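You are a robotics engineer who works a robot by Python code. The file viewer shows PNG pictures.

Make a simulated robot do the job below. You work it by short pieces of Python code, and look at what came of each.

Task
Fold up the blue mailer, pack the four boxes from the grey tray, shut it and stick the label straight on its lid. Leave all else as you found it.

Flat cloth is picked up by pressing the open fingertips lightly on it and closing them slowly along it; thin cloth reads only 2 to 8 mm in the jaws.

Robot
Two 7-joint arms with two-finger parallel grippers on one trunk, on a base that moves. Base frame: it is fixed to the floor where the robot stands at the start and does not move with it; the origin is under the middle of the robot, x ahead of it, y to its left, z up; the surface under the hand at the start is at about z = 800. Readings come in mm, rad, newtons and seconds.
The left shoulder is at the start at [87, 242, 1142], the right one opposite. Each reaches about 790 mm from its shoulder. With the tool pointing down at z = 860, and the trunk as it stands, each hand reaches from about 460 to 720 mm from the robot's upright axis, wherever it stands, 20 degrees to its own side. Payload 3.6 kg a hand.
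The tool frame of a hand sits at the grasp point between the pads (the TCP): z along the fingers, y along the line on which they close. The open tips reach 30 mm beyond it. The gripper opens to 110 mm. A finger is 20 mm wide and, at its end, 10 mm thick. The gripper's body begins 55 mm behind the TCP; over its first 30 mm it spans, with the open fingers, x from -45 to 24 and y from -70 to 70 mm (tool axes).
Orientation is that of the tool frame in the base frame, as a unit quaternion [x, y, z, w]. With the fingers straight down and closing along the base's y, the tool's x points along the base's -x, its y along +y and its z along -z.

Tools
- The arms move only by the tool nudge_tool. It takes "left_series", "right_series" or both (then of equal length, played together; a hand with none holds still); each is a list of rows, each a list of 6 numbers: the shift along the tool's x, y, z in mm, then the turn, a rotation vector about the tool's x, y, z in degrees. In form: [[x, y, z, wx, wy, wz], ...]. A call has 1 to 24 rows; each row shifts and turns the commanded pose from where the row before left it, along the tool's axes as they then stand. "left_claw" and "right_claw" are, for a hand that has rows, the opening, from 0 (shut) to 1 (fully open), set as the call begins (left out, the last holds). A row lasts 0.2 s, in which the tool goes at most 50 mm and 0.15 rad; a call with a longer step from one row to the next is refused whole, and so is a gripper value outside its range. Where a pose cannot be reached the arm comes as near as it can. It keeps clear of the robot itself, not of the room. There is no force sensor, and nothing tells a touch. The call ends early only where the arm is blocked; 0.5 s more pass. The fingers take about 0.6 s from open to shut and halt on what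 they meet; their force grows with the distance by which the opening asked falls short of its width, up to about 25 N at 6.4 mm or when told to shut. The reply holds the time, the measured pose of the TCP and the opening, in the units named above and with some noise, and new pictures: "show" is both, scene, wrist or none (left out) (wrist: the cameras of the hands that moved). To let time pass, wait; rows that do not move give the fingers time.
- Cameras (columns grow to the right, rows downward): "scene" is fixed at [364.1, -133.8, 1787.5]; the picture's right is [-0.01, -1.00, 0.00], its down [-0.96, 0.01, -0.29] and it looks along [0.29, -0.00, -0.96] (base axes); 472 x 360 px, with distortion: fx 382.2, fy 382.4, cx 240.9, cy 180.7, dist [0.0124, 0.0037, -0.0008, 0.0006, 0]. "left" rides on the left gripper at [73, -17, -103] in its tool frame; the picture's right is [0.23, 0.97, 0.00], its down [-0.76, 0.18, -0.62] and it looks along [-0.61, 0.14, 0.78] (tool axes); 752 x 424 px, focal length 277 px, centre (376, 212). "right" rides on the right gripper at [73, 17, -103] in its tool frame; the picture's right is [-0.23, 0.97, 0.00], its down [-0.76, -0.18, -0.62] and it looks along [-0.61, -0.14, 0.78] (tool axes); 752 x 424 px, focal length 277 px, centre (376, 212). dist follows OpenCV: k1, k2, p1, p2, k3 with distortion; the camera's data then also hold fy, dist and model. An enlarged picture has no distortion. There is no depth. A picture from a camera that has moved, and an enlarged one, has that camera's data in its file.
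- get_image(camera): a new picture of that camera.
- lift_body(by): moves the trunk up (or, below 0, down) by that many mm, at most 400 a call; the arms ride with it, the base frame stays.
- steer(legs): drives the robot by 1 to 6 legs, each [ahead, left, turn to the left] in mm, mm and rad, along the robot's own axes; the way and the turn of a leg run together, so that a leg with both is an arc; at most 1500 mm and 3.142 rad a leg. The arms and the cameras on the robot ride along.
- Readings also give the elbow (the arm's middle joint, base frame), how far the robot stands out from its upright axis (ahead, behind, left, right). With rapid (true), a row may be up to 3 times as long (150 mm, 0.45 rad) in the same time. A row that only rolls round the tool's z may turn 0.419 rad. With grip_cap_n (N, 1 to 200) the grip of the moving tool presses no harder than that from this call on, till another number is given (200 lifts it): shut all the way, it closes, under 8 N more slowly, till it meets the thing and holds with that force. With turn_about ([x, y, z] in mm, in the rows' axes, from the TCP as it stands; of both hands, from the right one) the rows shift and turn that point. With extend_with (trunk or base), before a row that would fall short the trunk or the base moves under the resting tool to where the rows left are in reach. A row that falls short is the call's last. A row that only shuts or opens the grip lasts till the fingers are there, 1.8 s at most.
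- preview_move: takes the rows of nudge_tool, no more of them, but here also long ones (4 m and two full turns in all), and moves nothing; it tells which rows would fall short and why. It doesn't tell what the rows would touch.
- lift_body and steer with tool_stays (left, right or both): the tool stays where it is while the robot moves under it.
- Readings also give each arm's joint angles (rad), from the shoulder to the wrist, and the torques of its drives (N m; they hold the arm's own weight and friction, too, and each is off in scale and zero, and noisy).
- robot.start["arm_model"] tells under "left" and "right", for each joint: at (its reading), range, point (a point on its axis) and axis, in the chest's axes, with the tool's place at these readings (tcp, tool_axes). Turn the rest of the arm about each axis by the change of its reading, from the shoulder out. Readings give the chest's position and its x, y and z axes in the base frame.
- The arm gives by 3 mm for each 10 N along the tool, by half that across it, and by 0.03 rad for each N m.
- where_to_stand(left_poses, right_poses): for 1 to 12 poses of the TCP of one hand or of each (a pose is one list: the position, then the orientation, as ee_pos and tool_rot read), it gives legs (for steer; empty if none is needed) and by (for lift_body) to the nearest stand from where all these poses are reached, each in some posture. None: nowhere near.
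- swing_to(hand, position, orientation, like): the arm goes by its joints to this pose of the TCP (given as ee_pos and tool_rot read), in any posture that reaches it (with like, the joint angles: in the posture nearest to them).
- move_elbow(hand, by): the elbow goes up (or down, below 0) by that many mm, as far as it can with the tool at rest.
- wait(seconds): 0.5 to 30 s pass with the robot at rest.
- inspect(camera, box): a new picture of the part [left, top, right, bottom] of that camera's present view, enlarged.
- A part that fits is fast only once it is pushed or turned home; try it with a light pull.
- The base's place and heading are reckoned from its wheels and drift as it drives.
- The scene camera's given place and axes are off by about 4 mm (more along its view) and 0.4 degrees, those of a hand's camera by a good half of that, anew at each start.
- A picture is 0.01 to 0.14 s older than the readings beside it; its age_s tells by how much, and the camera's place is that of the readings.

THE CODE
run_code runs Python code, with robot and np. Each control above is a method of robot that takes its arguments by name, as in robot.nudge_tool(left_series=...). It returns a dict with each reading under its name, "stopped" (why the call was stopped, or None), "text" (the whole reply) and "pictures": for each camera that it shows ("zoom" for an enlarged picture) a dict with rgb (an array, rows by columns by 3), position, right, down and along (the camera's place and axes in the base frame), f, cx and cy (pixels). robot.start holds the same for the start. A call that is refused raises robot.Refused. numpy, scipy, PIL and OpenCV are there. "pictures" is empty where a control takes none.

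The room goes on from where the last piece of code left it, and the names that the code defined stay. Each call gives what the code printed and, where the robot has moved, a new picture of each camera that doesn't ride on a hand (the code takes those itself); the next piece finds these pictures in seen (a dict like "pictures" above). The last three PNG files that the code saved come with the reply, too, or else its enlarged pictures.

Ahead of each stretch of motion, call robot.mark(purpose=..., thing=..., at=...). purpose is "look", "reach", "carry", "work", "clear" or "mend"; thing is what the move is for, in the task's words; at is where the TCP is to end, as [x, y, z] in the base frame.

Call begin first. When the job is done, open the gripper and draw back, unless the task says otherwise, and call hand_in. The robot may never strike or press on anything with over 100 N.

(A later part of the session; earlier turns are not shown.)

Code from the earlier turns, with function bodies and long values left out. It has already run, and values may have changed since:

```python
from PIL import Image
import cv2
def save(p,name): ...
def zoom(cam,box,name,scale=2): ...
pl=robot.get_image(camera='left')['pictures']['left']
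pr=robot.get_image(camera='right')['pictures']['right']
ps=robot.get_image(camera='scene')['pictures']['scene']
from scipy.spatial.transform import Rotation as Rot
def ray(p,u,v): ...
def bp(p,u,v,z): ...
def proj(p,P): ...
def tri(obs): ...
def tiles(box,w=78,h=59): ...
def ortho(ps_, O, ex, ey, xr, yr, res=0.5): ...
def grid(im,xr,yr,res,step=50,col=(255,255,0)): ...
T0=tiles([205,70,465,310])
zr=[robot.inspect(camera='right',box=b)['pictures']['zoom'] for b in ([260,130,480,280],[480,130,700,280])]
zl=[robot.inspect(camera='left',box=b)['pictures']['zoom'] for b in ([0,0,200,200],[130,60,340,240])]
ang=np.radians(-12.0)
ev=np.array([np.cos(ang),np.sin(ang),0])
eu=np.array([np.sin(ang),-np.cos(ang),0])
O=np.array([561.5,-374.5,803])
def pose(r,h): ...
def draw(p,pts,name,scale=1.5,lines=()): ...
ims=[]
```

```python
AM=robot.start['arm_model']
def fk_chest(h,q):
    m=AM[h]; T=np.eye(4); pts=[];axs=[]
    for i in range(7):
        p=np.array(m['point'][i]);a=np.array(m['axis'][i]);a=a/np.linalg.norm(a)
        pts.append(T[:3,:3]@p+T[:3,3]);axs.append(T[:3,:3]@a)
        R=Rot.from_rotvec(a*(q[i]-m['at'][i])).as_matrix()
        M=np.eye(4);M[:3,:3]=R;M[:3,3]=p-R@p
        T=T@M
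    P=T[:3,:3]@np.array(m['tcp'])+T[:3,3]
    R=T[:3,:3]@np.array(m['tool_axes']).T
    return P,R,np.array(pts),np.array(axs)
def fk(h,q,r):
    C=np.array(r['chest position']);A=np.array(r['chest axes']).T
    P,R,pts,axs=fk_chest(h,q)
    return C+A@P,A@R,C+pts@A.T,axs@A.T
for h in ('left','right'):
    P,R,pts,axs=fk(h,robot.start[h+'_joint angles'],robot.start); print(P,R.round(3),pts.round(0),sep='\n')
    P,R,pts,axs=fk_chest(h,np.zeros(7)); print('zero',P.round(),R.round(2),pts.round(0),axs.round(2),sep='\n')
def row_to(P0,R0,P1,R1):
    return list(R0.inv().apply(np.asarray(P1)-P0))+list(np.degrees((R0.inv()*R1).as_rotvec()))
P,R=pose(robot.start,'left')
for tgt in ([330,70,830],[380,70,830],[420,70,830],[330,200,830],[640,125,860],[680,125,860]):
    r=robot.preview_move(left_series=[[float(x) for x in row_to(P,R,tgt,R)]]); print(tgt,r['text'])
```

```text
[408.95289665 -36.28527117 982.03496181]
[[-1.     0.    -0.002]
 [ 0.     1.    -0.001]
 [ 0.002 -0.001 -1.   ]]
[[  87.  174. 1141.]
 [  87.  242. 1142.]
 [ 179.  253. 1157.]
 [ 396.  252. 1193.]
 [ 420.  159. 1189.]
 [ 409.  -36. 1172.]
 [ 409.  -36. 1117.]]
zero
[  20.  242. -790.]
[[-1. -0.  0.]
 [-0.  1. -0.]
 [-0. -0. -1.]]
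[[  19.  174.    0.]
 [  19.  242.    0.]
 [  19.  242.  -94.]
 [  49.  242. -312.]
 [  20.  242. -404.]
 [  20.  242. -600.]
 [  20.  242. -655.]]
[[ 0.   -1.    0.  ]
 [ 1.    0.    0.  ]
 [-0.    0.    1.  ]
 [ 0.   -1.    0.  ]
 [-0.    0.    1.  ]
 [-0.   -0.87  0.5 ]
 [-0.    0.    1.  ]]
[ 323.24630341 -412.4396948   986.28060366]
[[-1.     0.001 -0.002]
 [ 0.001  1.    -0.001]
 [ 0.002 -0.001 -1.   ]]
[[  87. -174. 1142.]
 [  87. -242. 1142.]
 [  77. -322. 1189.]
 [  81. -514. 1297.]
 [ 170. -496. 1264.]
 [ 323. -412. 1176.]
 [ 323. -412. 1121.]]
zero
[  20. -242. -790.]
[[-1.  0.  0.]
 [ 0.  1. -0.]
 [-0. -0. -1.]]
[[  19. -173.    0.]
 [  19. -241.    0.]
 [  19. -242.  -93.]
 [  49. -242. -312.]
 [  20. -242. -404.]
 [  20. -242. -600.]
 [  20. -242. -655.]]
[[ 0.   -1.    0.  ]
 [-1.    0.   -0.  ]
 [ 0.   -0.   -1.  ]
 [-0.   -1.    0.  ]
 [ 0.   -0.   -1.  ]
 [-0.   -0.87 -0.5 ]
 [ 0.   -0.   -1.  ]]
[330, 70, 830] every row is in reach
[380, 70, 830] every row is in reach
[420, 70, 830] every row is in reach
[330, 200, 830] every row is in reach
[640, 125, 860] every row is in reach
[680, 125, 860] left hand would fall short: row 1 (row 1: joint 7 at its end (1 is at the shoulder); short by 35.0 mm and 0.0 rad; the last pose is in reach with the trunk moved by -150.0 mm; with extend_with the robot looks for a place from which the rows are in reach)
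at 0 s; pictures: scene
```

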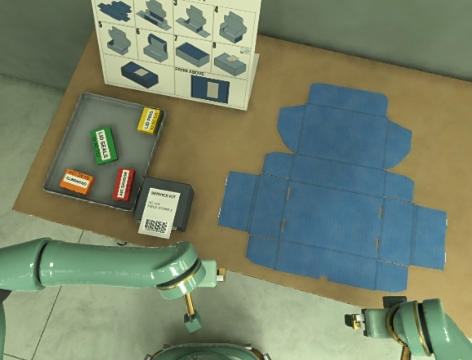

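```python
LIM=np.array(AM['left']['range'])
def wrap(a): return (a+np.pi)%(2*np.pi)-np.pi
def rot(a,t):
    a=np.asarray(a,float);K=np.array([[0,-a[2],a[1]],[a[2],0,-a[0]],[-a[1],a[0],0]])
    return np.eye(3)+np.sin(t)*K+(1-np.cos(t))*K@K
def pk1(w,p,q):
    p=p-w*(w@p);q=q-w*(w@q); return np.arctan2(w@np.cross(p,q),p@q)
def three(a1,a2,a3,R):
    # R=rot(a1,t1)rot(a2,t2)rot(a3,t3)
    q=R@a3;p=a3;c=a1@a2
    al=(c*(a2@p)-a1@q)/(c*c-1);be=(c*(a1@q)-a2@p)/(c*c-1);x=np.cross(a1,a2)
    g2=(1-al*al-be*be-2*al*be*c)/(x@x)
    if g2<0: return []
    out=[]
    for s in (1,-1):
        z=al*a1+be*a2+s*np.sqrt(g2)*x
        t2=pk1(a2,p,z);t1=pk1(a1,z,q)
        R3=(rot(a1,t1)@rot(a2,t2)).T@R
        n=np.cross(a3,a2);n/=np.linalg.norm(n)
        out.append((t1,t2,pk1(a3,n,R3@n)))
    return out
AX={'left':np.array([[0,-1,0],[1,0,0],[0,0,1],[0,-1,0],[0,0,1],[0,-np.sqrt(.75),.5],[0,0,1]],float),
    'right':np.array([[0,-1,0],[-1,0,0],[0,0,-1],[0,-1,0],[0,0,-1],[0,-np.sqrt(.75),-.5],[0,0,-1]],float)}
R00=np.diag([-1.,1,-1])
def ik_all(h,P,R,C,A,n=36):
    # P,R in base; chest position C, axes A (columns)
    P=A.T@(np.asarray(P)-C);R=A.T@R;ax=AX[h]
    S=np.array([19.4,242 if h=='left' else -242,0]);W=P-190*R[:,2]-S;d=np.linalg.norm(W)
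    e=np.array([30.,0,-312]);f=np.array([-30.,0,-288])
    c=(d*d-e@e-f@f)/(2*np.linalg.norm(e)*np.linalg.norm(f))
    if abs(c)>1: return []
    q4=np.arccos(c)+np.arctan2(30,312)+np.arctan2(30,288)
    R4=rot(ax[3],q4);w0=e+R4@f
    Ra=Rot.align_vectors([W/d],[w0/d])[0].as_matrix()
    out=[]
    for ph in np.linspace(-np.pi,np.pi,n,endpoint=False):
        Rs=rot(W/d,ph)@Ra
        for s in three(ax[0],ax[1],ax[2],Rs):
            s=list(s)
            if not all(LIM[i,0]<=s[i]<=LIM[i,1] for i in range(3)): continue
            Rw=(Rs@R4).T@R@R00.T
            for w in three(ax[4],ax[5],ax[6],Rw):
                q=np.array(s+[q4]+list(w)); m=np.minimum(q-LIM[:,0],LIM[:,1]-q).min()
                out.append((q,m,C+A@(S+Rs@e)))
    return out
C0=np.array(robot.start['chest position']);A0=np.array(robot.start['chest axes']).T
P,R=pose(robot.start,'left')
s=ik_all('left',P,R.as_matrix(),C0,A0,72); q0=np.array(robot.start['left_joint angles'])
print(min(s,key=lambda x:np.abs(x[0]-q0).max()))
P,R=pose(robot.start,'right')
s=ik_all('right',P,R.as_matrix(),C0,A0,72); q0=np.array(robot.start['right_joint angles'])
print(min(s,key=lambda x:np.abs(x[0]-q0).max()))
# tool orientation from finger direction and camera direction
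def ori(z,x):
    z=np.asarray(z,float);z=z/np.linalg.norm(z);x=np.asarray(x,float);x=x-z*(x@z);x/=np.linalg.norm(x)
    return np.stack([x,np.cross(z,x),z],1)
Cs=np.array([71.6,0,1145.])
for P in ([340,70,830],[500,100,830],[620,210,830],[500,300,830]):
  print('P',P)
  for yaw in range(0,360,45):
    x=[np.cos(np.radians(yaw)),np.sin(np.radians(yaw)),0]
    s=[t for t in ik_all('left',P,ori([0,0,-1],x),Cs,A0) if t[2][2]>1000 and t[2][1]>200]
    txt=''
    for br in (1,-1):
        b=[t for t in s if t[0][5]*br>0]
        if b:
            t=max(b,key=lambda t:t[1]); txt+=f' | m={t[1]:.2f} q={t[0].round(1)} e={t[2].round(-1)}'
    print(yaw,txt)
```

```text
(array([ 1.94032381,  0.12723234, -1.66272954,  1.76478034, -1.95420276,
        1.77079744, -2.06562871]), np.float64(0.5286623405581071), array([ 395.60957552,  251.6355161 , 1194.99921844]))
(array([ 0.40290689,  2.11359425, -0.40510493,  2.32856283, -1.62841204,
        1.30966532, -2.9909022 ]), np.float64(0.011067803298404844), array([  81.8098887 , -515.59241018, 1294.69590265]))
P [340, 70, 830]
0  | m=0.31 q=[ 1.6  0.4 -1.8  2.2 -2.4  1.7  1.3] e=[ 380.  350. 1080.] | m=0.31 q=[ 1.4  0.5 -1.7  2.2  1.8 -1.9 -0.8] e=[ 360.  360. 1040.]
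45  | m=0.31 q=[ 1.6  0.4 -1.8  2.2 -2.4  1.7  2.1] e=[ 380.  350. 1080.] | m=0.31 q=[ 1.4  0.5 -1.7  2.2  1.8 -1.9 -0. ] e=[ 360.  360. 1040.]
90  | m=0.28 q=[ 1.4  0.5 -1.7  2.2 -2.6  1.9  2.7] e=[ 360.  360. 1040.] | m=0.31 q=[ 1.4  0.5 -1.7  2.2  1.8 -1.9  0.8] e=[ 360.  360. 1040.]
135  | m=0.31 q=[ 1.6  0.4 -1.8  2.2 -2.4  1.7 -2.6] e=[ 380.  350. 1080.] | m=0.31 q=[ 1.4  0.5 -1.7  2.2  1.8 -1.9  1.6] e=[ 360.  360. 1040.]
180  | m=0.31 q=[ 1.6  0.4 -1.8  2.2 -2.4  1.7 -1.9] e=[ 380.  350. 1080.] | m=0.31 q=[ 1.4  0.5 -1.7  2.2  1.8 -1.9  2.3] e=[ 360.  360. 1040.]
225  | m=0.31 q=[ 1.6  0.4 -1.8  2.2 -2.4  1.7 -1.1] e=[ 380.  350. 1080.] | m=0.03 q=[ 2.2  0.  -2.5  2.2  1.7 -0.7  3. ] e=[ 380.  230. 1260.]
270  | m=0.31 q=[ 1.6  0.4 -1.8  2.2 -2.4  1.7 -0.3] e=[ 380.  350. 1080.] | m=0.31 q=[ 1.4  0.5 -1.7  2.2  1.8 -1.9 -2.4] e=[ 360.  360. 1040.]
315  | m=0.31 q=[ 1.6  0.4 -1.8  2.2 -2.4  1.7  0.5] e=[ 380.  350. 1080.] | m=0.31 q=[ 1.4  0.5 -1.7  2.2  1.8 -1.9 -1.6] e=[ 360.  360. 1040.]
P [500, 100, 830]
0  | m=0.72 q=[ 1.7  0.4 -1.8  1.7 -2.1  1.5  0.8] e=[ 380.  350. 1100.] | m=0.86 q=[ 1.4  0.5 -1.4  1.7  1.8 -1.9 -1.4] e=[ 360.  350. 1040.]
45  | m=0.72 q=[ 1.7  0.4 -1.8  1.7 -2.1  1.5  1.6] e=[ 380.  350. 1100.] | m=0.86 q=[ 1.4  0.5 -1.4  1.7  1.8 -1.9 -0.6] e=[ 360.  350. 1040.]
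90  | m=0.64 q=[ 1.7  0.4 -1.8  1.7 -2.1  1.5  2.4] e=[ 380.  350. 1100.] | m=0.86 q=[ 1.4  0.5 -1.4  1.7  1.8 -1.9  0.2] e=[ 360.  350. 1040.]
135  | m=0.14 q=[ 1.2  0.4 -1.3  1.7 -2.7  2.1  2.8] e=[ 350.  350. 1000.] | m=0.86 q=[ 1.4  0.5 -1.4  1.7  1.8 -1.9  1. ] e=[ 360.  350. 1040.]
180  | m=0.65 q=[ 1.7  0.4 -1.8  1.7 -2.1  1.5 -2.4] e=[ 380.  350. 1100.] | m=0.86 q=[ 1.4  0.5 -1.4  1.7  1.8 -1.9  1.8] e=[ 360.  350. 1040.]
225  | m=0.72 q=[ 1.7  0.4 -1.8  1.7 -2.1  1.5 -1.6] e=[ 380.  350. 1100.] | m=0.57 q=[ 1.8  0.4 -2.   1.7  1.9 -1.4  2.4] e=[ 390.  340. 1140.]
270  | m=0.72 q=[ 1.7  0.4 -1.8  1.7 -2.1  1.5 -0.8] e=[ 380.  350. 1100.] | m=0.11 q=[ 1.2  0.4 -1.3  1.7  1.8 -2.1 -2.9] e=[ 350.  350. 1000.]
315  | m=0.72 q=[ 1.7  0.4 -1.8  1.7 -2.1  1.5  0. ] e=[ 380.  350. 1100.] | m=0.85 q=[ 1.4  0.5 -1.4  1.7  1.8 -1.9 -2.1] e=[ 360.  350. 1040.]
P [620, 210, 830]
0  | m=0.82 q=[ 1.6  0.5 -1.7  1.1 -2.   1.6  0.2] e=[ 380.  350. 1090.] | m=0.87 q=[ 1.5  0.5 -1.5  1.1  1.9 -1.7 -2. ] e=[ 370.  350. 1070.]
45  | m=0.82 q=[ 1.6  0.5 -1.7  1.1 -2.   1.6  1. ] e=[ 380.  350. 1090.] | m=0.87 q=[ 1.5  0.5 -1.5  1.1  1.9 -1.7 -1.2] e=[ 370.  350. 1070.]
90  | m=0.82 q=[ 1.6  0.5 -1.7  1.1 -2.   1.6  1.8] e=[ 380.  350. 1090.] | m=0.87 q=[ 1.5  0.5 -1.5  1.1  1.9 -1.7 -0.4] e=[ 370.  350. 1070.]
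135  | m=0.52 q=[ 1.5  0.5 -1.5  1.1 -2.2  1.7  2.5] e=[ 370.  350. 1070.] | m=0.87 q=[ 1.5  0.5 -1.5  1.1  1.9 -1.7  0.4] e=[ 370.  350. 1070.]
180  | m=0.11 q=[ 1.8  0.4 -2.1  1.1 -1.7  1.3 -2.9] e=[ 390.  340. 1140.] | m=0.87 q=[ 1.5  0.5 -1.5  1.1  1.9 -1.7  1.1] e=[ 370.  350. 1070.]
225  | m=0.82 q=[ 1.6  0.5 -1.7  1.1 -2.   1.6 -2.2] e=[ 380.  350. 1090.] | m=0.87 q=[ 1.5  0.5 -1.5  1.1  1.9 -1.7  1.9] e=[ 370.  350. 1070.]
270  | m=0.82 q=[ 1.6  0.5 -1.7  1.1 -2.   1.6 -1.4] e=[ 380.  350. 1090.] | m=0.44 q=[ 1.8  0.4 -2.1  1.1  2.2 -1.3  2.6] e=[ 390.  340. 1140.]
315  | m=0.82 q=[ 1.6  0.5 -1.7  1.1 -2.   1.6 -0.6] e=[ 380.  350. 1090.] | m=0.30 q=[ 1.2  0.4 -1.   1.1  1.7 -2.  -2.7] e=[ 360.  340. 1010.]
P [500, 300, 830]
0  | m=0.64 q=[ 1.5  1.  -1.6  1.8 -2.2  1.6  0.3] e=[ 290.  480. 1090.] | m=0.76 q=[ 1.1  0.9 -1.1  1.8  1.8 -2.  -1.8] e=[ 270.  470. 1020.]
45  | m=0.64 q=[ 1.5  1.  -1.6  1.8 -2.2  1.6  1.1] e=[ 290.  480. 1090.] | m=0.76 q=[ 1.1  0.9 -1.1  1.8  1.8 -2.  -1. ] e=[ 270.  470. 1020.]
90  | m=0.64 q=[ 1.5  1.  -1.6  1.8 -2.2  1.6  1.9] e=[ 290.  480. 1090.] | m=0.76 q=[ 1.1  0.9 -1.1  1.8  1.8 -2.  -0.2] e=[ 270.  470. 1020.]
135  | m=0.41 q=[ 1.3  1.  -1.3  1.8 -2.4  1.8  2.6] e=[ 280.  480. 1060.] | m=0.76 q=[ 1.1  0.9 -1.1  1.8  1.8 -2.   0.6] e=[ 270.  470. 1020.]
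180  | m=0.35 q=[ 1.9  0.9 -2.2  1.8 -1.9  1.2 -2.7] e=[ 310.  470. 1160.] | m=0.76 q=[ 1.1  0.9 -1.1  1.8  1.8 -2.   1.4] e=[ 270.  470. 1020.]
225  | m=0.64 q=[ 1.5  1.  -1.6  1.8 -2.2  1.6 -2. ] e=[ 290.  480. 1090.] | m=0.76 q=[ 1.1  0.9 -1.1  1.8  1.8 -2.   2.2] e=[ 270.  470. 1020.]
270  | m=0.64 q=[ 1.5  1.  -1.6  1.8 -2.2  1.6 -1.2] e=[ 290.  480. 1090.] | m=0.25 q=[ 1.9  0.9 -2.2  1.8  1.9 -1.2  2.7] e=[ 310.  470. 1160.]
315  | m=0.64 q=[ 1.5  1.  -1.6  1.8 -2.2  1.6 -0.4] e=[ 290.  480. 1090.] | m=0.44 q=[ 1.1  0.9 -1.1  1.8  1.8 -2.  -2.6] e=[ 270.  470. 1020.]
at 0 s; pictures: none, as the robot has not moved
```

```python
print('left foot',bp(pl,475,118,0),bp(pr,628,61,0),bp(ps,120,241,0))
print('right feet',bp(pr,220,40,0),bp(pr,272,42,0))
print('table corner R',bp(pr,0,97,800),'edge',bp(pr,400,110,800),bp(pr,750,126,800),'side',bp(pr,135,312,800))
print('table corner L',bp(ps,12,210,800),bp(pl,648,278,800))
for z in (0,400,800,1000): print('red',z,bp(pr,0,197,z).round(),bp(pr,125,345,z).round(), 'base',bp(ps,205,345,z).round())
zoom('right',[0,0,376,212],'a.png',1.5)
zoom('right',[0,170,300,424],'b.png',1.5)
```

```text
left foot [623.54079693 417.75512348   0.        ] [640.26951548 419.16521204   0.        ] [624.3076392  427.52403544   0.        ]
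right feet [ 257.63053501 -936.60380773    0.        ] [ 302.8895759  -768.94286616    0.        ]
table corner R [ 247.15869911 -782.32146406  800.        ] edge [ 351.48207736 -393.83831038  800.        ] [453.55686822 -32.53503003 800.        ] side [ 607.18219359 -943.21453642  800.        ]
table corner L [592.19678637 466.27866916 800.        ] [588.44275357 461.11424643 800.        ]
red 0 [  594. -2339.     0.] [ 1980. -2902.     0.] base [173.  23.   0.]
red 400 [  469. -1625.   400.] [ 1346. -1981.   400.] base [216. -12. 400.]
red 800 [ 343. -912.  800.] [  711. -1061.   800.] base [259. -47. 800.]
red 1000 [ 280. -555. 1000.] [ 394. -601. 1000.] base [ 280.  -65. 1000.]
at 0 s; pictures: a.png, b.png
```

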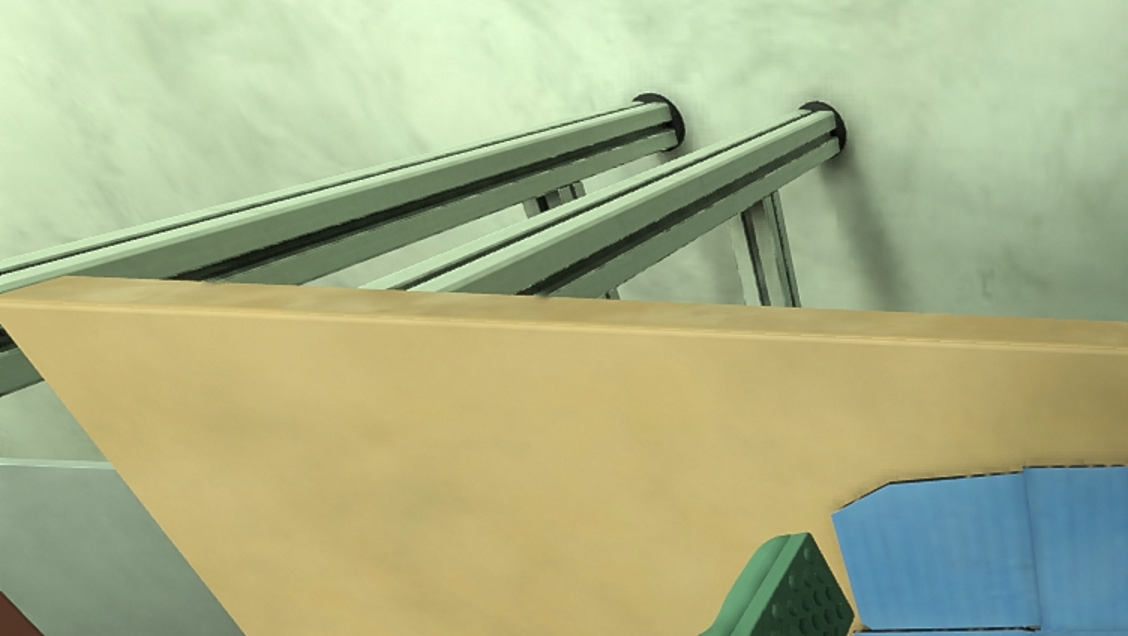

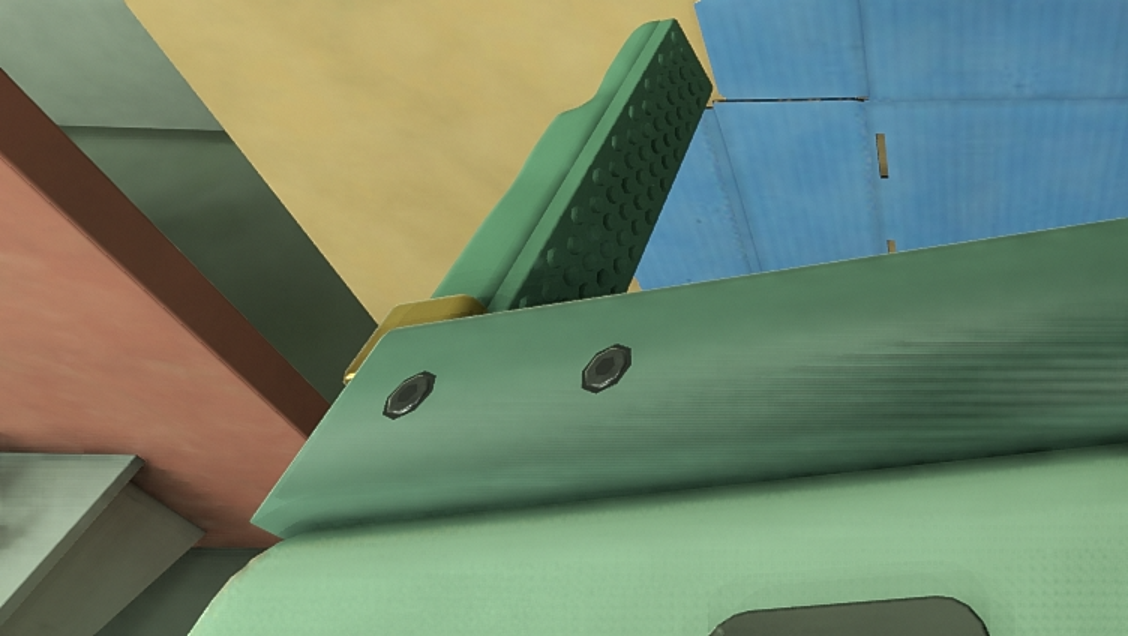

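```python
T0tray=tiles([30,80,210,250])
start_pl,start_pr,start_ps=pl,pr,ps
start_zr,start_zl=zr,zl
th=np.radians(-12.0)-0.001
d=np.array([82.3+3.7,-271.9+1.1])
V=np.array([[np.sin(th),-(1-np.cos(th))],[1-np.cos(th),np.sin(th)]])/th
leg=np.linalg.solve(V,d); print(leg,th)
robot.mark(purpose='reach',thing='blue mailer',at=[476.0,-393.0,981.0])
last=robot.steer(legs=[[float(leg[0]),float(leg[1]),float(th)]])
print(last['text'])
pl=robot.get_image(camera='left')['pictures']['left']; save(pl,'a.png')
pr=robot.get_image(camera='right')['pictures']['right']; save(pr,'b.png')
```

```text
[ 114.17590088 -260.75100264] -0.21043951023931956
clock: 1.9
left_ee_pos: [480.3, -385.3, 982.3]
left_tool_rot: [0.1, 0.995, 0.002, -0.001]
left_gripper_width: 109.9
left_joint angles: [1.932, 0.127, -1.649, 1.763, -1.97, 1.791, -2.075]
left_joint torques: [17.76, 1.91, 6.77, -1.36, 0.0, 0.03, -0.17]
left_elbow: [523.3, -100.2, 1192.0]
right_ee_pos: [319.1, -737.8, 984.9]
right_tool_rot: [0.102, 0.995, 0.002, -0.001]
right_gripper_width: 109.8
right_joint angles: [0.401, 2.121, -0.407, 2.32, -1.614, 1.306, -3.005]
right_joint torques: [4.45, 8.05, 3.94, -1.61, -0.07, 0.04, 0.02]
right_elbow: [61.3, -784.8, 1297.2]
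trunk travel left (down, up): [-258.0, 505.0]
robot x, y, heading: [86.7, -267.5, -0.202]
stands out: [474.0, 327.0, 309.0, 592.0]
chest position: [152.3, -282.5, 1145.6]
chest axes: [[0.9619, -0.1986, -0.188], [0.2025, 0.9793, 0.0015], [0.1838, -0.0395, 0.9822]]
at 2 s; pictures: scene, a.png, b.png
```

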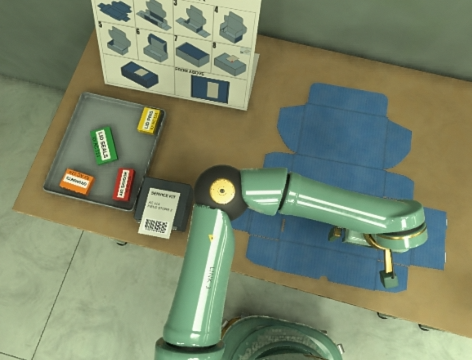

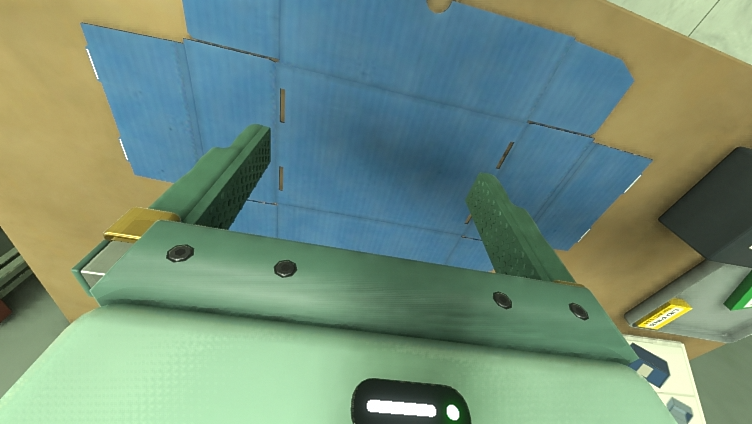

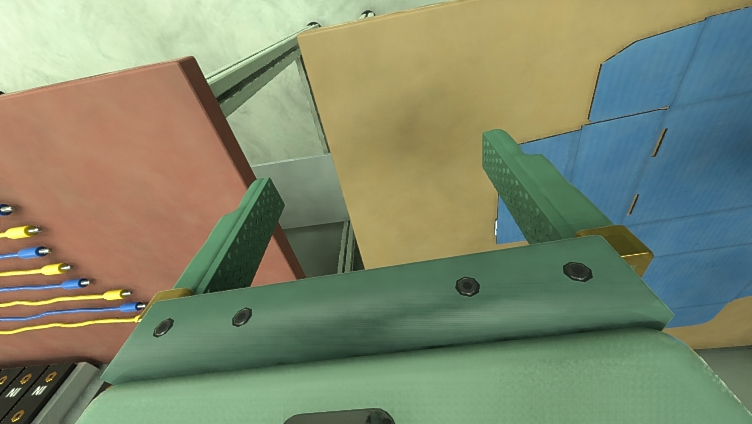

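```python
from scipy.optimize import least_squares
from scipy.ndimage import map_coordinates
CAM={'left':dict(p=[73,-17,-103]),'right':dict(p=[73,17,-103])}
def camR(p): 
    M=np.stack([p['right'],p['down'],p['along']],1).astype(float); U,_,Vt=np.linalg.svd(M); return U@Vt
for h,p in (('left',pl),('right',pr)):
    P,R=pose(last,h); print(h,R.inv().apply(np.array(p['position'])-P),'\n',R.as_matrix().T@camR(p))
for i in range(3): 
    p=robot.get_image(camera='left')['pictures']['left']; print(p['position'],p['along'])
def blueness(p):
    im=np.asarray(p['rgb']).astype(np.float32)
    return (im[...,2]-im[...,0])
# blank outline edges (right half), as (a,b) with the board on the left of a->b
HALF=[((12,-160),(125.3,-160)),((127,-158),(177,-154.3)),((179,-153.6),(202,-142.2)),((203,-140),(203,-90)),
 ((207.5,-83.3),(207.5,-80)),((215,-78.6),(289,-75.8)),((290,-74),(290,-60)),((290,-25),(290,25)),((290,60),(290,74)),((289,76.2),(215,78.8)),
 ((203,90),(203,140)),((202,142.2),(179,153.6)),((177,154.3),(135,157.3)),((186.7,232),(186.7,288)),((185,290),(120,313)),((113,324),(113,368)),((88,392.5),(0,392.5)),
 ((120,28),(120,58)),((124.7,58),(124.7,28)),((120,-58),(120,-28)),((124.7,-28),(124.7,-58))]
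HALF=[e for i,e in enumerate(HALF) if i<17 and i!=4]
def samples(edges,step=6):
    out=[]
    for a,b in edges:
        a=np.array(a,float);b=np.array(b,float);L=np.linalg.norm(b-a);t=(b-a)/L;n=np.array([t[1],-t[0]])
        for s in np.arange(2,L-1,step):
            q=a+t*s; out.append((*q,*n)); out.append((-q[0],q[1],-n[0],n[1]))
    return np.array(out)
SM=samples(HALF)
def bframe(x,y,z,a):
    ev=np.array([np.cos(a),np.sin(a),0]);eu=np.array([np.sin(a),-np.cos(a),0])
    return np.array([x,y,z]),np.stack([eu,ev,[0,0,1]],1)
def find_edges(p,pc,B,rng=8):
    # p: picture, pc: camera data to project with; returns sample index, observed pixel
    O_,M=B; bl=cv2.GaussianBlur(blueness(p),(0,0),0.8); rgb=np.asarray(p['rgb']).astype(float);H,W=bl.shape;out=[]
    ts=np.linspace(-rng,rng,81)
    for i,(u,v,nu,nv) in enumerate(SM):
        P=O_+np.stack([u+nu*ts,v+nv*ts,0*ts],1)@M.T
        if ((P-pc['position'])@pc['along']).min()<20: continue
        uv=proj(pc,P)
        if uv.min()<2 or uv[:,0].max()>W-3 or uv[:,1].max()>H-3: continue
        b=map_coordinates(bl,[uv[:,1],uv[:,0]],order=1)
        if b[:5].min()<45 or b[-5:].max()>-35: continue
        thr=b[:8].mean()*0.45
        k=np.argmax(b<thr)
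        if k<6: continue
        f=(b[k-1]-thr)/(b[k-1]-b[k]); out.append((i,*(uv[k-1]*(1-f)+uv[k]*f)))
    return np.array(out)
def hand_tiles(h,boxes): return [robot.inspect(camera=h,box=b)['pictures']['zoom'] for b in boxes]
zl2=hand_tiles('left',[[60,0,340,220],[400,0,680,160],[420,110,680,270]])
zr2=hand_tiles('right',[[480,0,752,190],[470,130,752,340]])
B0=bframe(561.6,-373.8,803,np.radians(-12))
OBS=[]
for cam,ph,L in (('scene',0,T0),('left',0,start_zl),('right',0,start_zr),('left',1,zl2),('right',1,zr2)):
    n=0
    for p in L:
        e=find_edges(p,p,B0,14 if cam!='scene' else 5)
        if len(e): OBS.append((cam,ph,p,e)); n+=len(e)
    print(cam,ph,n)
FT={}
for h,boxes,pts in (('left',([200,110,300,200],[440,160,540,250]),(((471,82),(473,244)),((326,60),(258,190)))),('right',([210,165,310,255],[460,115,560,205]),(((423,57),(494,188)),((246,81),(246,245))))):
    FT[h]=[]
    for b,pp,sy in zip(boxes,pts,(-1,1)):
        p=robot.inspect(camera=h,box=b)['pictures']['zoom']
        for (u,v),sx in zip(pp,(1,-1)): FT[h].append((sx,sy,(u-p['cx'])/p['f'],(v-p['cy'])/p['f']))
print(FT)
```

```text
left [  73.75776387  -16.98813916 -102.58896333] 
 [[ 0.22644883 -0.76140355 -0.60744182]
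 [ 0.97402188  0.17798753  0.14000646]
 [ 0.00151566 -0.62336593  0.78192878]]
right [  72.6958506    17.34617676 -103.86131839] 
 [[-0.22768352 -0.76046725 -0.60815276]
 [ 0.97373429 -0.17697069 -0.14325815]
 [ 0.00131792 -0.62479672  0.78078635]]
[ 404.8 -387.7 1085. ] [ 0.6219  0.0196 -0.7828]
[ 404.8 -387.7 1085. ] [ 0.6219  0.0196 -0.7828]
[ 404.8 -387.7 1085. ] [ 0.6219  0.0196 -0.7828]
scene 0 381
left 0 61
right 0 78
left 1 86
right 1 35
{'left': [(1, -1, -0.38192263500574497, -0.30524703178858675), (-1, -1, -0.38039065492148605, -0.18115664496361547), (1, 1, 0.37311374952125625, -0.14170815779394869), (-1, 1, 0.3210264266564535, -0.04212945231711988)], 'right': [(1, -1, -0.38261202604366146, -0.12592876292608196), (-1, -1, -0.3282267330524703, -0.025584067407123712), (1, 1, 0.38399080811949443, -0.2880122558406741), (-1, 1, 0.38399080811949443, -0.1623898889314439)]}
at 2 s; pictures: 080_zoom.png, 081_zoom.png, 082_zoom.png
```

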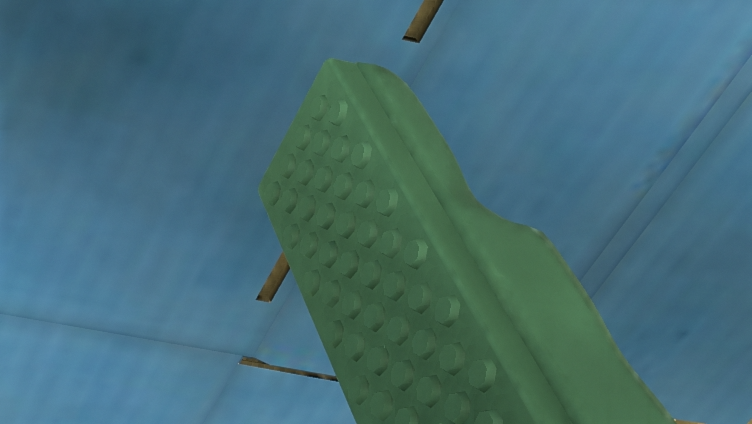

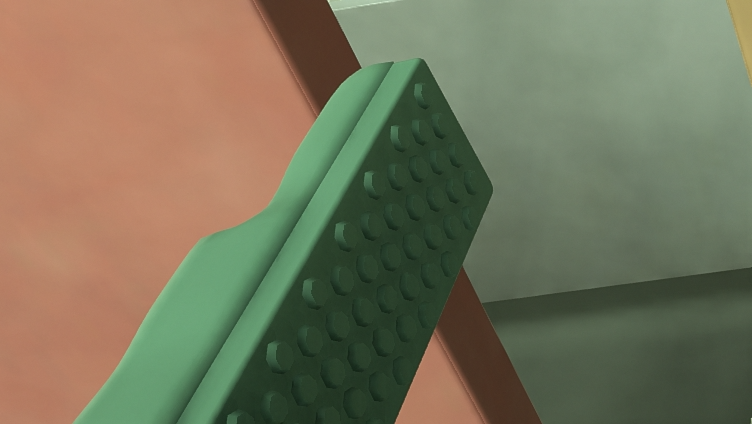

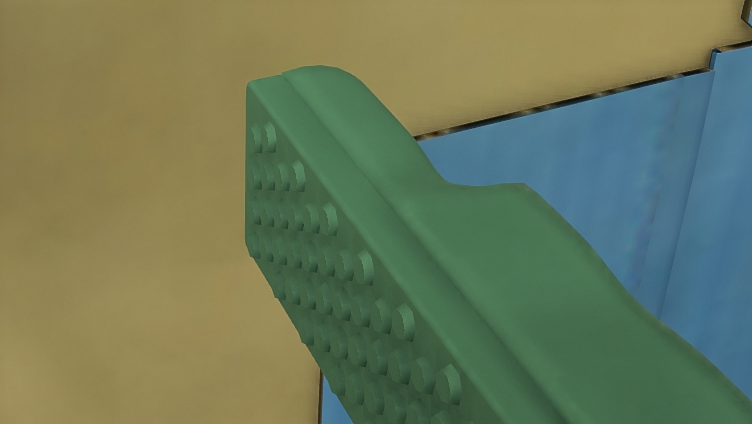

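```python
def nomR(h):
    s=1 if h=='left' else -1
    M=np.array([[0.227*s,-0.761,-0.608],[0.974,0.1775*s,0.1416*s],[0,-0.624,0.7814]]);U,_,Vt=np.linalg.svd(M);return U@Vt
def corr(p,e,od=None):
    # e: 3 shifts (mm) and 3 turns (rad) in the camera's axes; od: (dx,dy,dth) world->robot frame
    Rc=camR(p);pos=np.array(p['position'])+Rc@e[:3];Rc=Rc@Rot.from_rotvec(e[3:]).as_matrix()
    if od is not None:
        Rz=rot([0,0,1],od[2]);c=np.array([561.6,-373.8,0]);pos=Rz@(pos-c)+c+np.array([od[0],od[1],0]);Rc=Rz@Rc
    q=dict(p);q.update(position=pos,right=Rc[:,0],down=Rc[:,1],along=Rc[:,2]);return q
def bpv(p,uv,z):
    d=np.array(p['along'])+np.outer((uv[:,0]-p['cx'])/p['f'],p['right'])+np.outer((uv[:,1]-p['cy'])/p['f'],p['down'])
    return p['position']+d*((z-p['position'][2])/d[:,2])[:,None]
def unpack(x): return dict(scene=x[0:6],left=x[6:12],right=x[12:18]),x[18:21],x[21:25],x[25],x[26:29]
def resid(x,parts=False):
    E,od,b,sc,fg=unpack(x);O_,M=bframe(*b);out=[]
    for cam,ph,p,e in OBS:
        pc=corr(p,E[cam],od if ph==0 else None)
        Q=(bpv(pc,e[:,1:],b[2])-O_)@M;S=SM[e[:,0].astype(int)]
        out.append((((Q[:,:2]-S[:,:2]*sc)*S[:,2:]).sum(1))/1.0)
    for h in ('left','right'):
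        Rn=nomR(h);pos=np.array(CAM[h]['p'])+Rn@E[h][:3];Rc=Rn@Rot.from_rotvec(E[h][3:]).as_matrix();o=[]
        for sx,sy,a,bb in FT[h]:
            q=Rc.T@(np.array([sx*fg[0],sy*fg[1],fg[2]])-pos);o+=[(q[0]/q[2]-a)*160/0.3,(q[1]/q[2]-bb)*160/0.3]
        out.append(np.array(o))
    pri=np.concatenate([E['scene'][:3]/[4,4,8],E['scene'][3:]/0.007,E['left'][:3]/2.5,E['left'][3:]/0.0045,E['right'][:3]/2.5,E['right'][3:]/0.0045,od/[5,5,0.01],[(b[2]-802)/8,(sc-1)/0.015],(fg-[9.7,55.3,29.7])/[.4,.7,.4]])
    out.append(pri)
    return out if parts else np.concatenate(out)
x0=np.zeros(29);x0[21:25]=[561.6,-373.8,803,np.radians(-12)];x0[25]=1;x0[26:]=[9.7,55.3,29.7]
xs=np.array([1,1,1,.002,.002,.002]*3+[1,1,.002,1,1,1,.002,.002,1,1,1])
sol=least_squares(resid,x0,loss='soft_l1',x_scale=xs)
np.set_printoptions(precision=4,suppress=True,linewidth=160)
E,od,b,sc,fg=unpack(sol.x);print(E,od,b,np.degrees(b[3]),sc,fg,sep='\n')
print([round(float(np.median(np.abs(o))),2) for o in resid(sol.x,True)])
print(np.sqrt(np.diag(np.linalg.inv(sol.jac.T@sol.jac))))
```

```text
{'scene': array([ 3.3817,  0.0676,  0.6096,  0.0009, -0.0034, -0.0086]), 'left': array([-0.2601,  0.3888, -0.382 ,  0.0015,  0.0001, -0.0011]), 'right': array([ 0.4184, -2.0626,  1.7364,  0.0051,  0.0027, -0.0061])}
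[-2.5203  7.5658  0.001 ]
[ 562.4595 -367.0039  802.328    -0.198 ]
-11.343146038909468
0.9986727620904498
[ 9.7099 56.2061 29.6541]
[0.15, 0.05, 0.11, 0.14, 0.08, 0.09, 0.07, 0.15, 0.07, 0.09, 0.05, 0.16, 0.14, 0.12, 0.05, 0.21, 0.12, 0.28, 0.25, 0.27, 0.18, 0.57, 0.19, 0.16, 0.32, 0.67, 0.26, 0.47, 0.2]
[1.7867 1.4105 2.0368 0.001  0.0017 0.0018 0.3528 0.4861 1.6552 0.0021 0.0019 0.0013 0.4266 0.5956 1.6547 0.0029 0.0023 0.0017 0.6044 1.0057 0.0018 1.1475
 0.6545 1.8671 0.0018 0.0026 0.1572 0.6271 0.3998]
at 2 s; pictures: none, as the robot has not moved
```

```python
from scipy.spatial.transform import Slerp
from scipy.interpolate import PchipInterpolator
BO,BM=bframe(b[0],b[1],800.0,b[3])
ECAM=dict(E);ODO=od.copy()
def W_(p): return BO+BM@np.asarray(p,float)
def B_(P): return BM.T@(np.asarray(P,float)-BO)
def cam(p,name):
    return corr(p,ECAM[name],ODO if name=='scene' else None)
def shot(name,box=None):
    p=robot.get_image(camera=name)['pictures'][name] if box is None else robot.inspect(camera=name,box=[int(x) for x in box])['pictures']['zoom']
    return cam(p,name)
CMD={h:(pose(last,h)[0],pose(last,h)[1].as_matrix()) for h in ('left','right')}
def cur(h): return B_(CMD[h][0]),BM.T@CMD[h][1]
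def meas(h,r=None):
    P,R=pose(r or last,h);return B_(P),BM.T@R.as_matrix()
DOWN=ori([0,0,-1],[0,-1,0])      # fingers down, camera toward the robot
def Ru(d): return rot([1,0,0],np.radians(d))
def Rv(d): return rot([0,1,0],np.radians(d))
def Rw(d): return rot([0,0,1],np.radians(d))
def at(p,R,k=(0,0,30)): return (np.asarray(p,float)-R@np.asarray(k,float),R)   # tool point k at p
def ang(R0,R1): return np.linalg.norm(Rot.from_matrix(R0.T@R1).as_rotvec())
def dense(p0,wps,v=40,w=0.12):
    ps_=[p0]+list(wps)
    s=[0]
    for a,c in zip(ps_[:-1],ps_[1:]): s.append(s[-1]+max(np.linalg.norm(c[0]-a[0])/v,ang(a[1],c[1])/w,1e-3))
    s=np.array(s);P=np.array([p[0] for p in ps_])
    f=PchipInterpolator(s,P) if len(s)>2 else (lambda t:P[0]+np.outer(t/s[-1],P[1]-P[0]))
    return s,f,Slerp(s,Rot.from_matrix([p[1] for p in ps_]))
def path(h,wps,v=40,w=0.12,n=None,p0=None,ease=True):
    s,f,sl=dense(p0 or cur(h),wps,v,w)
    n=n or int(np.ceil(s[-1]+(1 if ease and s[-1]>1.5 else 0)))
    wt=np.ones(n)
    if ease and n>=3: wt[0]=wt[-1]=0.5
    t=np.minimum(np.cumsum(wt)/wt.sum()*s[-1],s[-1])
    return list(zip(f(t),sl(t).as_matrix()))
def rows_for(h,poses,c=None):
    P0,R0=c or CMD[h];out=[]
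    for p,R in poses:
        P=W_(p);R=BM@R
        out.append([float(x) for x in list(R0.T@(P-P0))+list(np.degrees(Rot.from_matrix(R0.T@R).as_rotvec()))]);P0,R0=P,R
    return out,(P0,R0)
def report(r=None):
    r=r or last
    for h in ('left','right'):
        p,R=meas(h,r);c,Rc=cur(h)
        print(h,'tcp',p.round(1),'err',(p-c).round(1),'rot err',np.degrees(Rot.from_matrix(R@Rc.T).as_rotvec()).round(1),'w',r[h+'_gripper_width'],'q',np.round(r[h+'_joint angles'],2),'elbow',B_(r[h+'_elbow']).round())
    print('clock',r['clock'],'stopped',r['stopped'])
LOG=[]
def pad(L,R):
    if L and R:
        n=max(len(L),len(R));L=L+[L[-1]]*(n-len(L));R=R+[R[-1]]*(n-len(R))
    return L,R
def go(L=None,R=None,lc=None,rc=None,cap=None,quiet=False):
    global last
    L,R=pad(L,R);n=len(L or R);k=int(np.ceil(n/24));m=int(np.ceil(n/k))
    for h,Q in (('left',L),('right',R)):
        if Q:
            a=np.array(rows_for(h,Q)[0]);roll=(np.abs(a[:,3:5]).max(1)<1e-6)&(np.abs(a[:,:3]).max(1)<1e-6)
            assert np.linalg.norm(a[:,:3],axis=1).max()<=50 and np.radians(np.linalg.norm(a[~roll,3:],axis=1)).max(initial=0)<=0.15,(h,a)
    for i in range(0,n,m):
        kw={};new={}
        for h,Q,c in (('left',L,lc),('right',R,rc)):
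            if Q:
                kw[h+'_series'],new[h]=rows_for(h,Q[i:i+m])
                if c is not None and i==0: kw[h+'_claw']=float(c)
        if cap is not None and i==0: kw['grip_cap_n']=cap
        last=robot.nudge_tool(**kw);CMD.update(new);LOG.append((dict(CMD),last))
        if last['stopped']:
            print('STOPPED',last['text']);report();raise RuntimeError('stopped')
    if not quiet: report()
def prev(L=None,R=None):
    L,R=pad(L,R);kw={}
    for h,Q in (('left',L),('right',R)):
        if Q:
            idx=np.unique(np.round(np.linspace(0,len(Q)-1,min(24,len(Q)))).astype(int))
            kw[h+'_series']=rows_for(h,[Q[i] for i in idx])[0]
    print('preview:',robot.preview_move(**kw)['text'])
def mark(purpose,thing,p): robot.mark(purpose=purpose,thing=thing,at=[float(x) for x in W_(p[0] if isinstance(p,tuple) else p)])
print(cur('left'),cur('right'))
KF=(-10,0,30)
Lp=path('left',[at([-58,0,50],DOWN),at([-62,5,8],DOWN)],n=12)
Rp=path('right',[at([150,-168,70],DOWN,KF),at([92,-166,25],DOWN,KF),at([90,-166,6],DOWN,KF)],n=12)
prev(Lp,Rp)
prev(Lp,Rp+[at([90,-140,55],DOWN,KF),at([90,-80,65],DOWN,KF),at([90,-30,50],DOWN,KF)])
print(np.linalg.norm(np.array(rows_for('right',Rp)[0])[:,:3],axis=1))
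```

```text
(array([ 34.0983, -76.9561, 182.3   ]), array([[-0.0024, -1.    , -0.0038],
       [-1.    ,  0.0024, -0.0024],
       [ 0.0024,  0.0038, -1.    ]])) (array([ 411.4184, -165.6761,  184.9   ]), array([[-0.0063, -1.    , -0.0038],
       [-1.    ,  0.0063, -0.0024],
       [ 0.0024,  0.0038, -1.    ]]))
preview: right hand would fall short: row 4, 5, 6, 7, 8 (row 4: joint 4 at its end (1 is at the shoulder); short by 23.0 mm and 0.0 rad; another posture of the arm reaches the last pose; with extend_with the robot looks for a place from which the rows are in reach)
preview: right hand would fall short: row 4, 5, 6, 7, 8, 9, 10, 11, 12, 13, 14, 15 (row 4: joint 4 at its end (1 is at the shoulder); short by 23.0 mm and 0.0 rad; the last pose is in reach with the trunk moved by 150.0 mm; with extend_with the robot looks for a place from which the rows are in reach)
[17.9798 35.2727 34.5542 34.007  33.5722 33.1963 32.8332 32.445  32.5379 37.3518 30.152  17.0831]
at 2 s; pictures: scene
```

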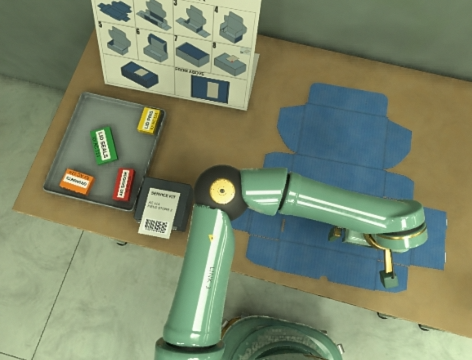

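```python
Lp=path('left',[at([-55,0,50],DOWN),at([-62,5,8],DOWN)],n=13)
Rp=path('right',[at([290,-115,110],DOWN,KF),at([160,-130,65],DOWN,KF),at([95,-163,22],DOWN,KF),at([90,-166,6],DOWN,KF)],n=13)
prev(Lp,Rp)
t=robot.preview_move(right_series=rows_for('right',Rp)[0],left_series=rows_for('left',Lp)[0])['text']
if 'every row is in reach' in t:
    mark('reach','front wall of the blue mailer',Rp[-1])
    go(Lp,Rp,lc=0.8,rc=0.0)
    a=shot('left');c=shot('right')
    def outline(p):
        L=[]
        for s in (1,-1):
            for e0,e1 in HALF: L.append([W_([s*e0[0],e0[1],2.3]),W_([s*e1[0],e1[1],2.3])])
        return [l for l in L if ((np.array(l)-p['position'])@p['along']).min()>10]
    draw(a,[],'a.png',1.5,outline(a));draw(c,[],'b.png',1.5,outline(c))
```

```text
preview: right hand would fall short: row 11, 12, 13 (row 11: joint 1, 2 at its end (1 is at the shoulder); short by 19.0 mm and 0.0 rad; another posture of the arm reaches the last pose; with extend_with the robot looks for a place from which the rows are in reach)
at 2 s; pictures: scene
```

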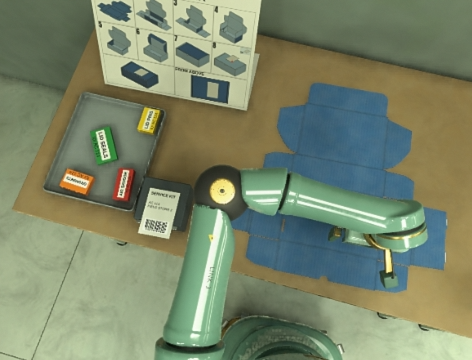

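```python
def sols(h,ps,n=48,r=None):
    r=r or last
    return ik_all(h,W_(ps[0]),BM@ps[1],np.array(r['chest position']),np.array(r['chest axes']).T,n)
def best(h,ps,br=None,zmin=1000):
    sg=-1 if h=='left' else 1
    s=[t for t in sols(h,ps) if t[2][2]>zmin and t[0][1]<1.57 and B_(t[2])[0]*sg>180 and (br is None or t[0][5]*br>0)]
    return max(s,key=lambda t:t[1]) if s else None
def show(h,name,ps):
    txt=name.ljust(18)
    for br in (1,-1):
        t=best(h,ps,br)
        txt+=(f' | m={t[1]:.2f} q={t[0].round(1)} e={B_(t[2]).round(-1)}' if t else ' | none').ljust(75)
    print(txt)
CIN=ori([0,0,-1],[-1,0,0]);COUT=ori([0,0,-1],[1,0,0])
for nm,ps_ in (('front',at([90,-176,0],DOWN)),('front over',at([90,-30,50],DOWN)),('ear in',at([213,115,0],CIN)),('ear out',at([213,115,0],COUT)),('ear grip',at([125,137,50],DOWN)),('ear end',at([125,24,45],Ru(20)@DOWN)),
  ('side in',at([300,0,0],CIN)),('side out',at([300,0,0],COUT)),('side top in',at([130,0,150],CIN)),('side top',at([130,0,150],DOWN)),('pinch',at([125,0,15],DOWN)),
  ('bear lean',at([195,95,55],Rv(40)@DOWN)),('bear lean out',at([195,95,55],Rv(40)@COUT)),('fear',at([195,-95,35],DOWN)),('tuck',at([30,82,280],Ru(30)@DOWN)),('dust',at([170,82,170],ori([-1,0.3,-0.3],[0,0,1])))):
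    show('right',nm,ps_)
```

```text
front              | m=0.20 q=[ 2.   0.3 -2.3  2.3 -2.1  1.1 -1.4] e=[ 300. -100.  400.]      | m=0.20 q=[ 2.   0.3 -2.3  2.3  1.6 -1.1  2.3] e=[ 300. -100.  400.]     
front over         | m=0.65 q=[ 1.8  0.5 -1.8  1.9 -2.1  1.6 -2.2] e=[ 360. -110.  340.]      | m=0.65 q=[ 1.8  0.5 -1.8  1.9  2.  -1.6  1.9] e=[ 360. -110.  340.]     
ear in             | m=0.75 q=[ 1.6  0.5 -1.7  1.2 -2.1  1.6 -1.4] e=[ 370. -120.  290.]      | m=0.40 q=[ 1.8  0.4 -2.1  1.2  2.2 -1.3  2.6] e=[ 350. -110.  340.]     
ear out            | m=0.75 q=[ 1.6  0.5 -1.7  1.2 -2.1  1.6  1.8] e=[ 370. -120.  290.]      | m=0.91 q=[ 1.5  0.5 -1.5  1.2  1.9 -1.7 -0.4] e=[ 370. -120.  270.]     
ear grip           | m=0.15 q=[ 1.2  0.  -0.6  1.   2.7  2.4  2.7] e=[ 240. -120.  200.]      | m=0.67 q=[ 1.6  0.3 -1.6  1.   2.  -1.8  1.3] e=[ 300. -100.  300.]     
ear end            | m=0.49 q=[ 1.9  0.5 -2.1  2.  -2.4  1.3 -1.9] e=[ 380. -120.  370.]      | m=0.53 q=[ 1.8  0.6 -1.9  2.   1.5 -1.5  1.9] e=[ 390. -130.  340.]     
side in            | m=0.69 q=[ 1.7  1.  -1.9  1.8 -2.1  1.5 -1.2] e=[ 480. -200.  320.]      | m=0.25 q=[ 2.   0.9 -2.3  1.8  1.9 -1.2  2.7] e=[ 460. -180.  370.]     
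side out           | m=0.69 q=[ 1.7  1.  -1.9  1.8 -2.1  1.5  2. ] e=[ 480. -200.  320.]      | m=0.73 q=[ 1.5  1.  -1.6  1.8  1.9 -1.6 -0.3] e=[ 480. -210.  290.]     
side top in        | m=0.70 q=[ 2.1  0.6 -1.9  1.8 -1.9  1.7 -0.9] e=[ 380. -130.  410.]      | m=0.37 q=[ 1.5  0.5 -1.1  1.8  2.4 -2.5 -2.5] e=[ 370. -130.  270.]     
side top           | m=0.57 q=[ 2.2  0.5 -2.   1.8 -1.7  1.5 -2.4] e=[ 380. -140.  440.]      | m=0.59 q=[ 1.8  0.6 -1.6  1.8  2.3 -2.   1.9] e=[ 390. -130.  360.]     
pinch              | m=0.66 q=[ 1.8  0.5 -1.9  1.8 -2.1  1.5 -2.3] e=[ 370. -120.  330.]      | m=0.76 q=[ 1.6  0.5 -1.8  1.8  1.9 -1.6  1.7] e=[ 380. -120.  300.]     
bear lean          | m=0.20 q=[ 2.   0.7 -2.4  1.3 -0.6  1.   2.8] e=[ 410. -140.  370.]      | m=0.67 q=[ 1.1  0.7 -0.8  1.3  2.2 -1.7  0.9] e=[ 420. -180.  200.]     
bear lean out      | m=1.18 q=[ 1.4  0.8 -1.3  1.3 -1.6  1.4  1.5] e=[ 440. -170.  260.]      | m=0.67 q=[ 1.1  0.7 -0.8  1.3  2.2 -1.7 -0.7] e=[ 420. -180.  200.]     
fear               | m=0.29 q=[ 2.1  0.7 -2.3  2.2 -2.   1.2 -2.1] e=[ 440. -160.  400.]      | m=0.29 q=[ 2.1  0.7 -2.3  2.2  1.8 -1.2  1.8] e=[ 440. -160.  400.]     
tuck               | m=0.68 q=[ 2.2  0.3 -1.7  1.7 -2.2  1.7 -2.3] e=[ 300. -120.  470.]      | m=0.70 q=[ 2.1  0.3 -1.6  1.7  2.  -1.8  2. ] e=[ 310. -110.  440.]     
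dust               | m=0.89 q=[ 1.5  1.1 -1.5  1.6 -0.6  0.8 -1.8] e=[ 500. -230.  290.]      | m=0.31 q=[ 1.   1.  -0.8  1.6  2.6 -1.   2.2] e=[ 480. -250.  220.]
at 2 s; pictures: none, as the robot has not moved
```

```python
def swing(h,ps,like=None):
    global last
    P=W_(ps[0]);R=BM@ps[1];kw={}
    if like is not None: kw['like']=[float(x) for x in like]
    last=robot.swing_to(hand=h,position=[float(x) for x in P],orientation=[float(x) for x in Rot.from_matrix(R).as_quat()],**kw)
    CMD[h]=(P,R);report()
tg=at([120,-160,75],DOWN,KF)
t=best('right',tg,1);print(t)
mark('reach','front wall of the blue mailer',at([90,-166,6],DOWN,KF))
swing('right',tg,t[0]);print(last['text'])
Lp=path('left',[at([-55,0,50],DOWN),at([-62,5,8],DOWN)],n=7)
Rp=path('right',[at([95,-165,25],DOWN,KF),at([90,-166,6],DOWN,KF)],n=7)
prev(Lp,Rp)
```

```text
(array([ 2.4272,  0.2828, -2.4168,  2.4361, -1.7476,  0.8256, -1.513 ]), np.float64(0.07713793401764768), array([ 356.489 , -641.4904, 1312.7109]))
left tcp [ 33.3 -77.2 181.8] err [-0.8 -0.3 -0.5] rot err [ 0.  -0.2  0.1] w 109.9 q [ 1.94  0.13 -1.66  1.76 -1.96  1.78 -2.07] elbow [-254.  -88.  392.]
right tcp [ 120.  -170.   105.2] err [-0.   0.   0.2] rot err [ 0.1 -0.1  0.1] w 109.8 q [ 2.41  0.3  -2.4   2.43 -1.77  0.86 -1.53] elbow [ 315. -147.  510.]
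clock 5.6 stopped None
clock: 5.6
left_ee_pos: [480.2, -384.5, 981.8]
left_tool_rot: [0.099, 0.995, 0.0, -0.001]
left_gripper_width: 109.9
left_joint angles: [1.936, 0.127, -1.655, 1.763, -1.963, 1.784, -2.073]
left_joint torques: [18.09, 1.04, 6.66, -0.97, 0.09, -0.01, -0.12]
left_elbow: [525.8, -100.9, 1192.4]
right_ee_pos: [372.2, -451.2, 905.2]
right_tool_rot: [0.098, 0.995, -0.001, 0.001]
right_gripper_width: 109.8
right_joint angles: [2.407, 0.305, -2.405, 2.433, -1.77, 0.857, -1.529]
right_joint torques: [10.56, -0.48, 2.94, -0.76, -0.07, 0.15, 0.0]
right_elbow: [356.7, -647.5, 1309.5]
trunk travel left (down, up): [-258.0, 505.0]
robot x, y, heading: [86.5, -267.0, -0.202]
stands out: [473.0, 327.0, 311.0, 391.0]
chest position: [151.1, -280.3, 1144.6]
chest axes: [[0.9621, -0.1985, -0.1872], [0.2021, 0.9794, -0.0001], [0.1834, -0.0378, 0.9823]]
preview: every row is in reach
at 6 s; pictures: scene
```

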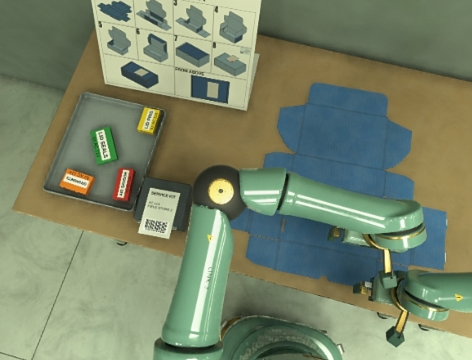

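```python
go(Lp,Rp,lc=0.8,rc=0.0)
def outline(p):
    L=[]
    for s in (1,-1):
        for e0,e1 in HALF+[((120,26.5),(120,60)),((124.7,26.5),(124.7,60)),((120,-26.5),(120,-60)),((124.7,-26.5),(124.7,-60))]: L.append([W_([s*e0[0],e0[1],2.3]),W_([s*e1[0],e1[1],2.3])])
    return [l for l in L if ((np.array(l)-p['position'])@p['along']).min()>10]
a=shot('left');c=shot('right')
draw(a,[],'a.png',1.5,outline(a));draw(c,[],'b.png',1.5,outline(c))
z=shot('right',[320,100,445,200]);draw(z,[],'c.png',1.5,outline(z))
print(last['left_joint torques'],last['right_joint torques'])
```

```text
left tcp [-62.2   4.8  39.3] err [-0.2 -0.2  1.3] rot err [-0.1 -0.  -0. ] w 88.1 q [ 1.69  0.34 -1.83  1.61 -2.1   1.54 -2.29] elbow [-322.  -96.  310.]
right tcp [  88.4 -175.    35.1] err [-1.6  1.  -0.9] rot err [ 0.  -0.1  0.2] w 0.0 q [ 2.14  0.18 -2.39  2.32 -2.05  0.91 -1.31] elbow [ 275. -108.  438.]
clock 8.1 stopped None
[20.49, -1.08, 6.14, -0.62, 0.13, 0.09, -0.16] [11.58, -0.05, 3.08, 0.37, -0.04, 0.05, -0.04]
at 8 s; pictures: scene, a.png, b.png, c.png
```

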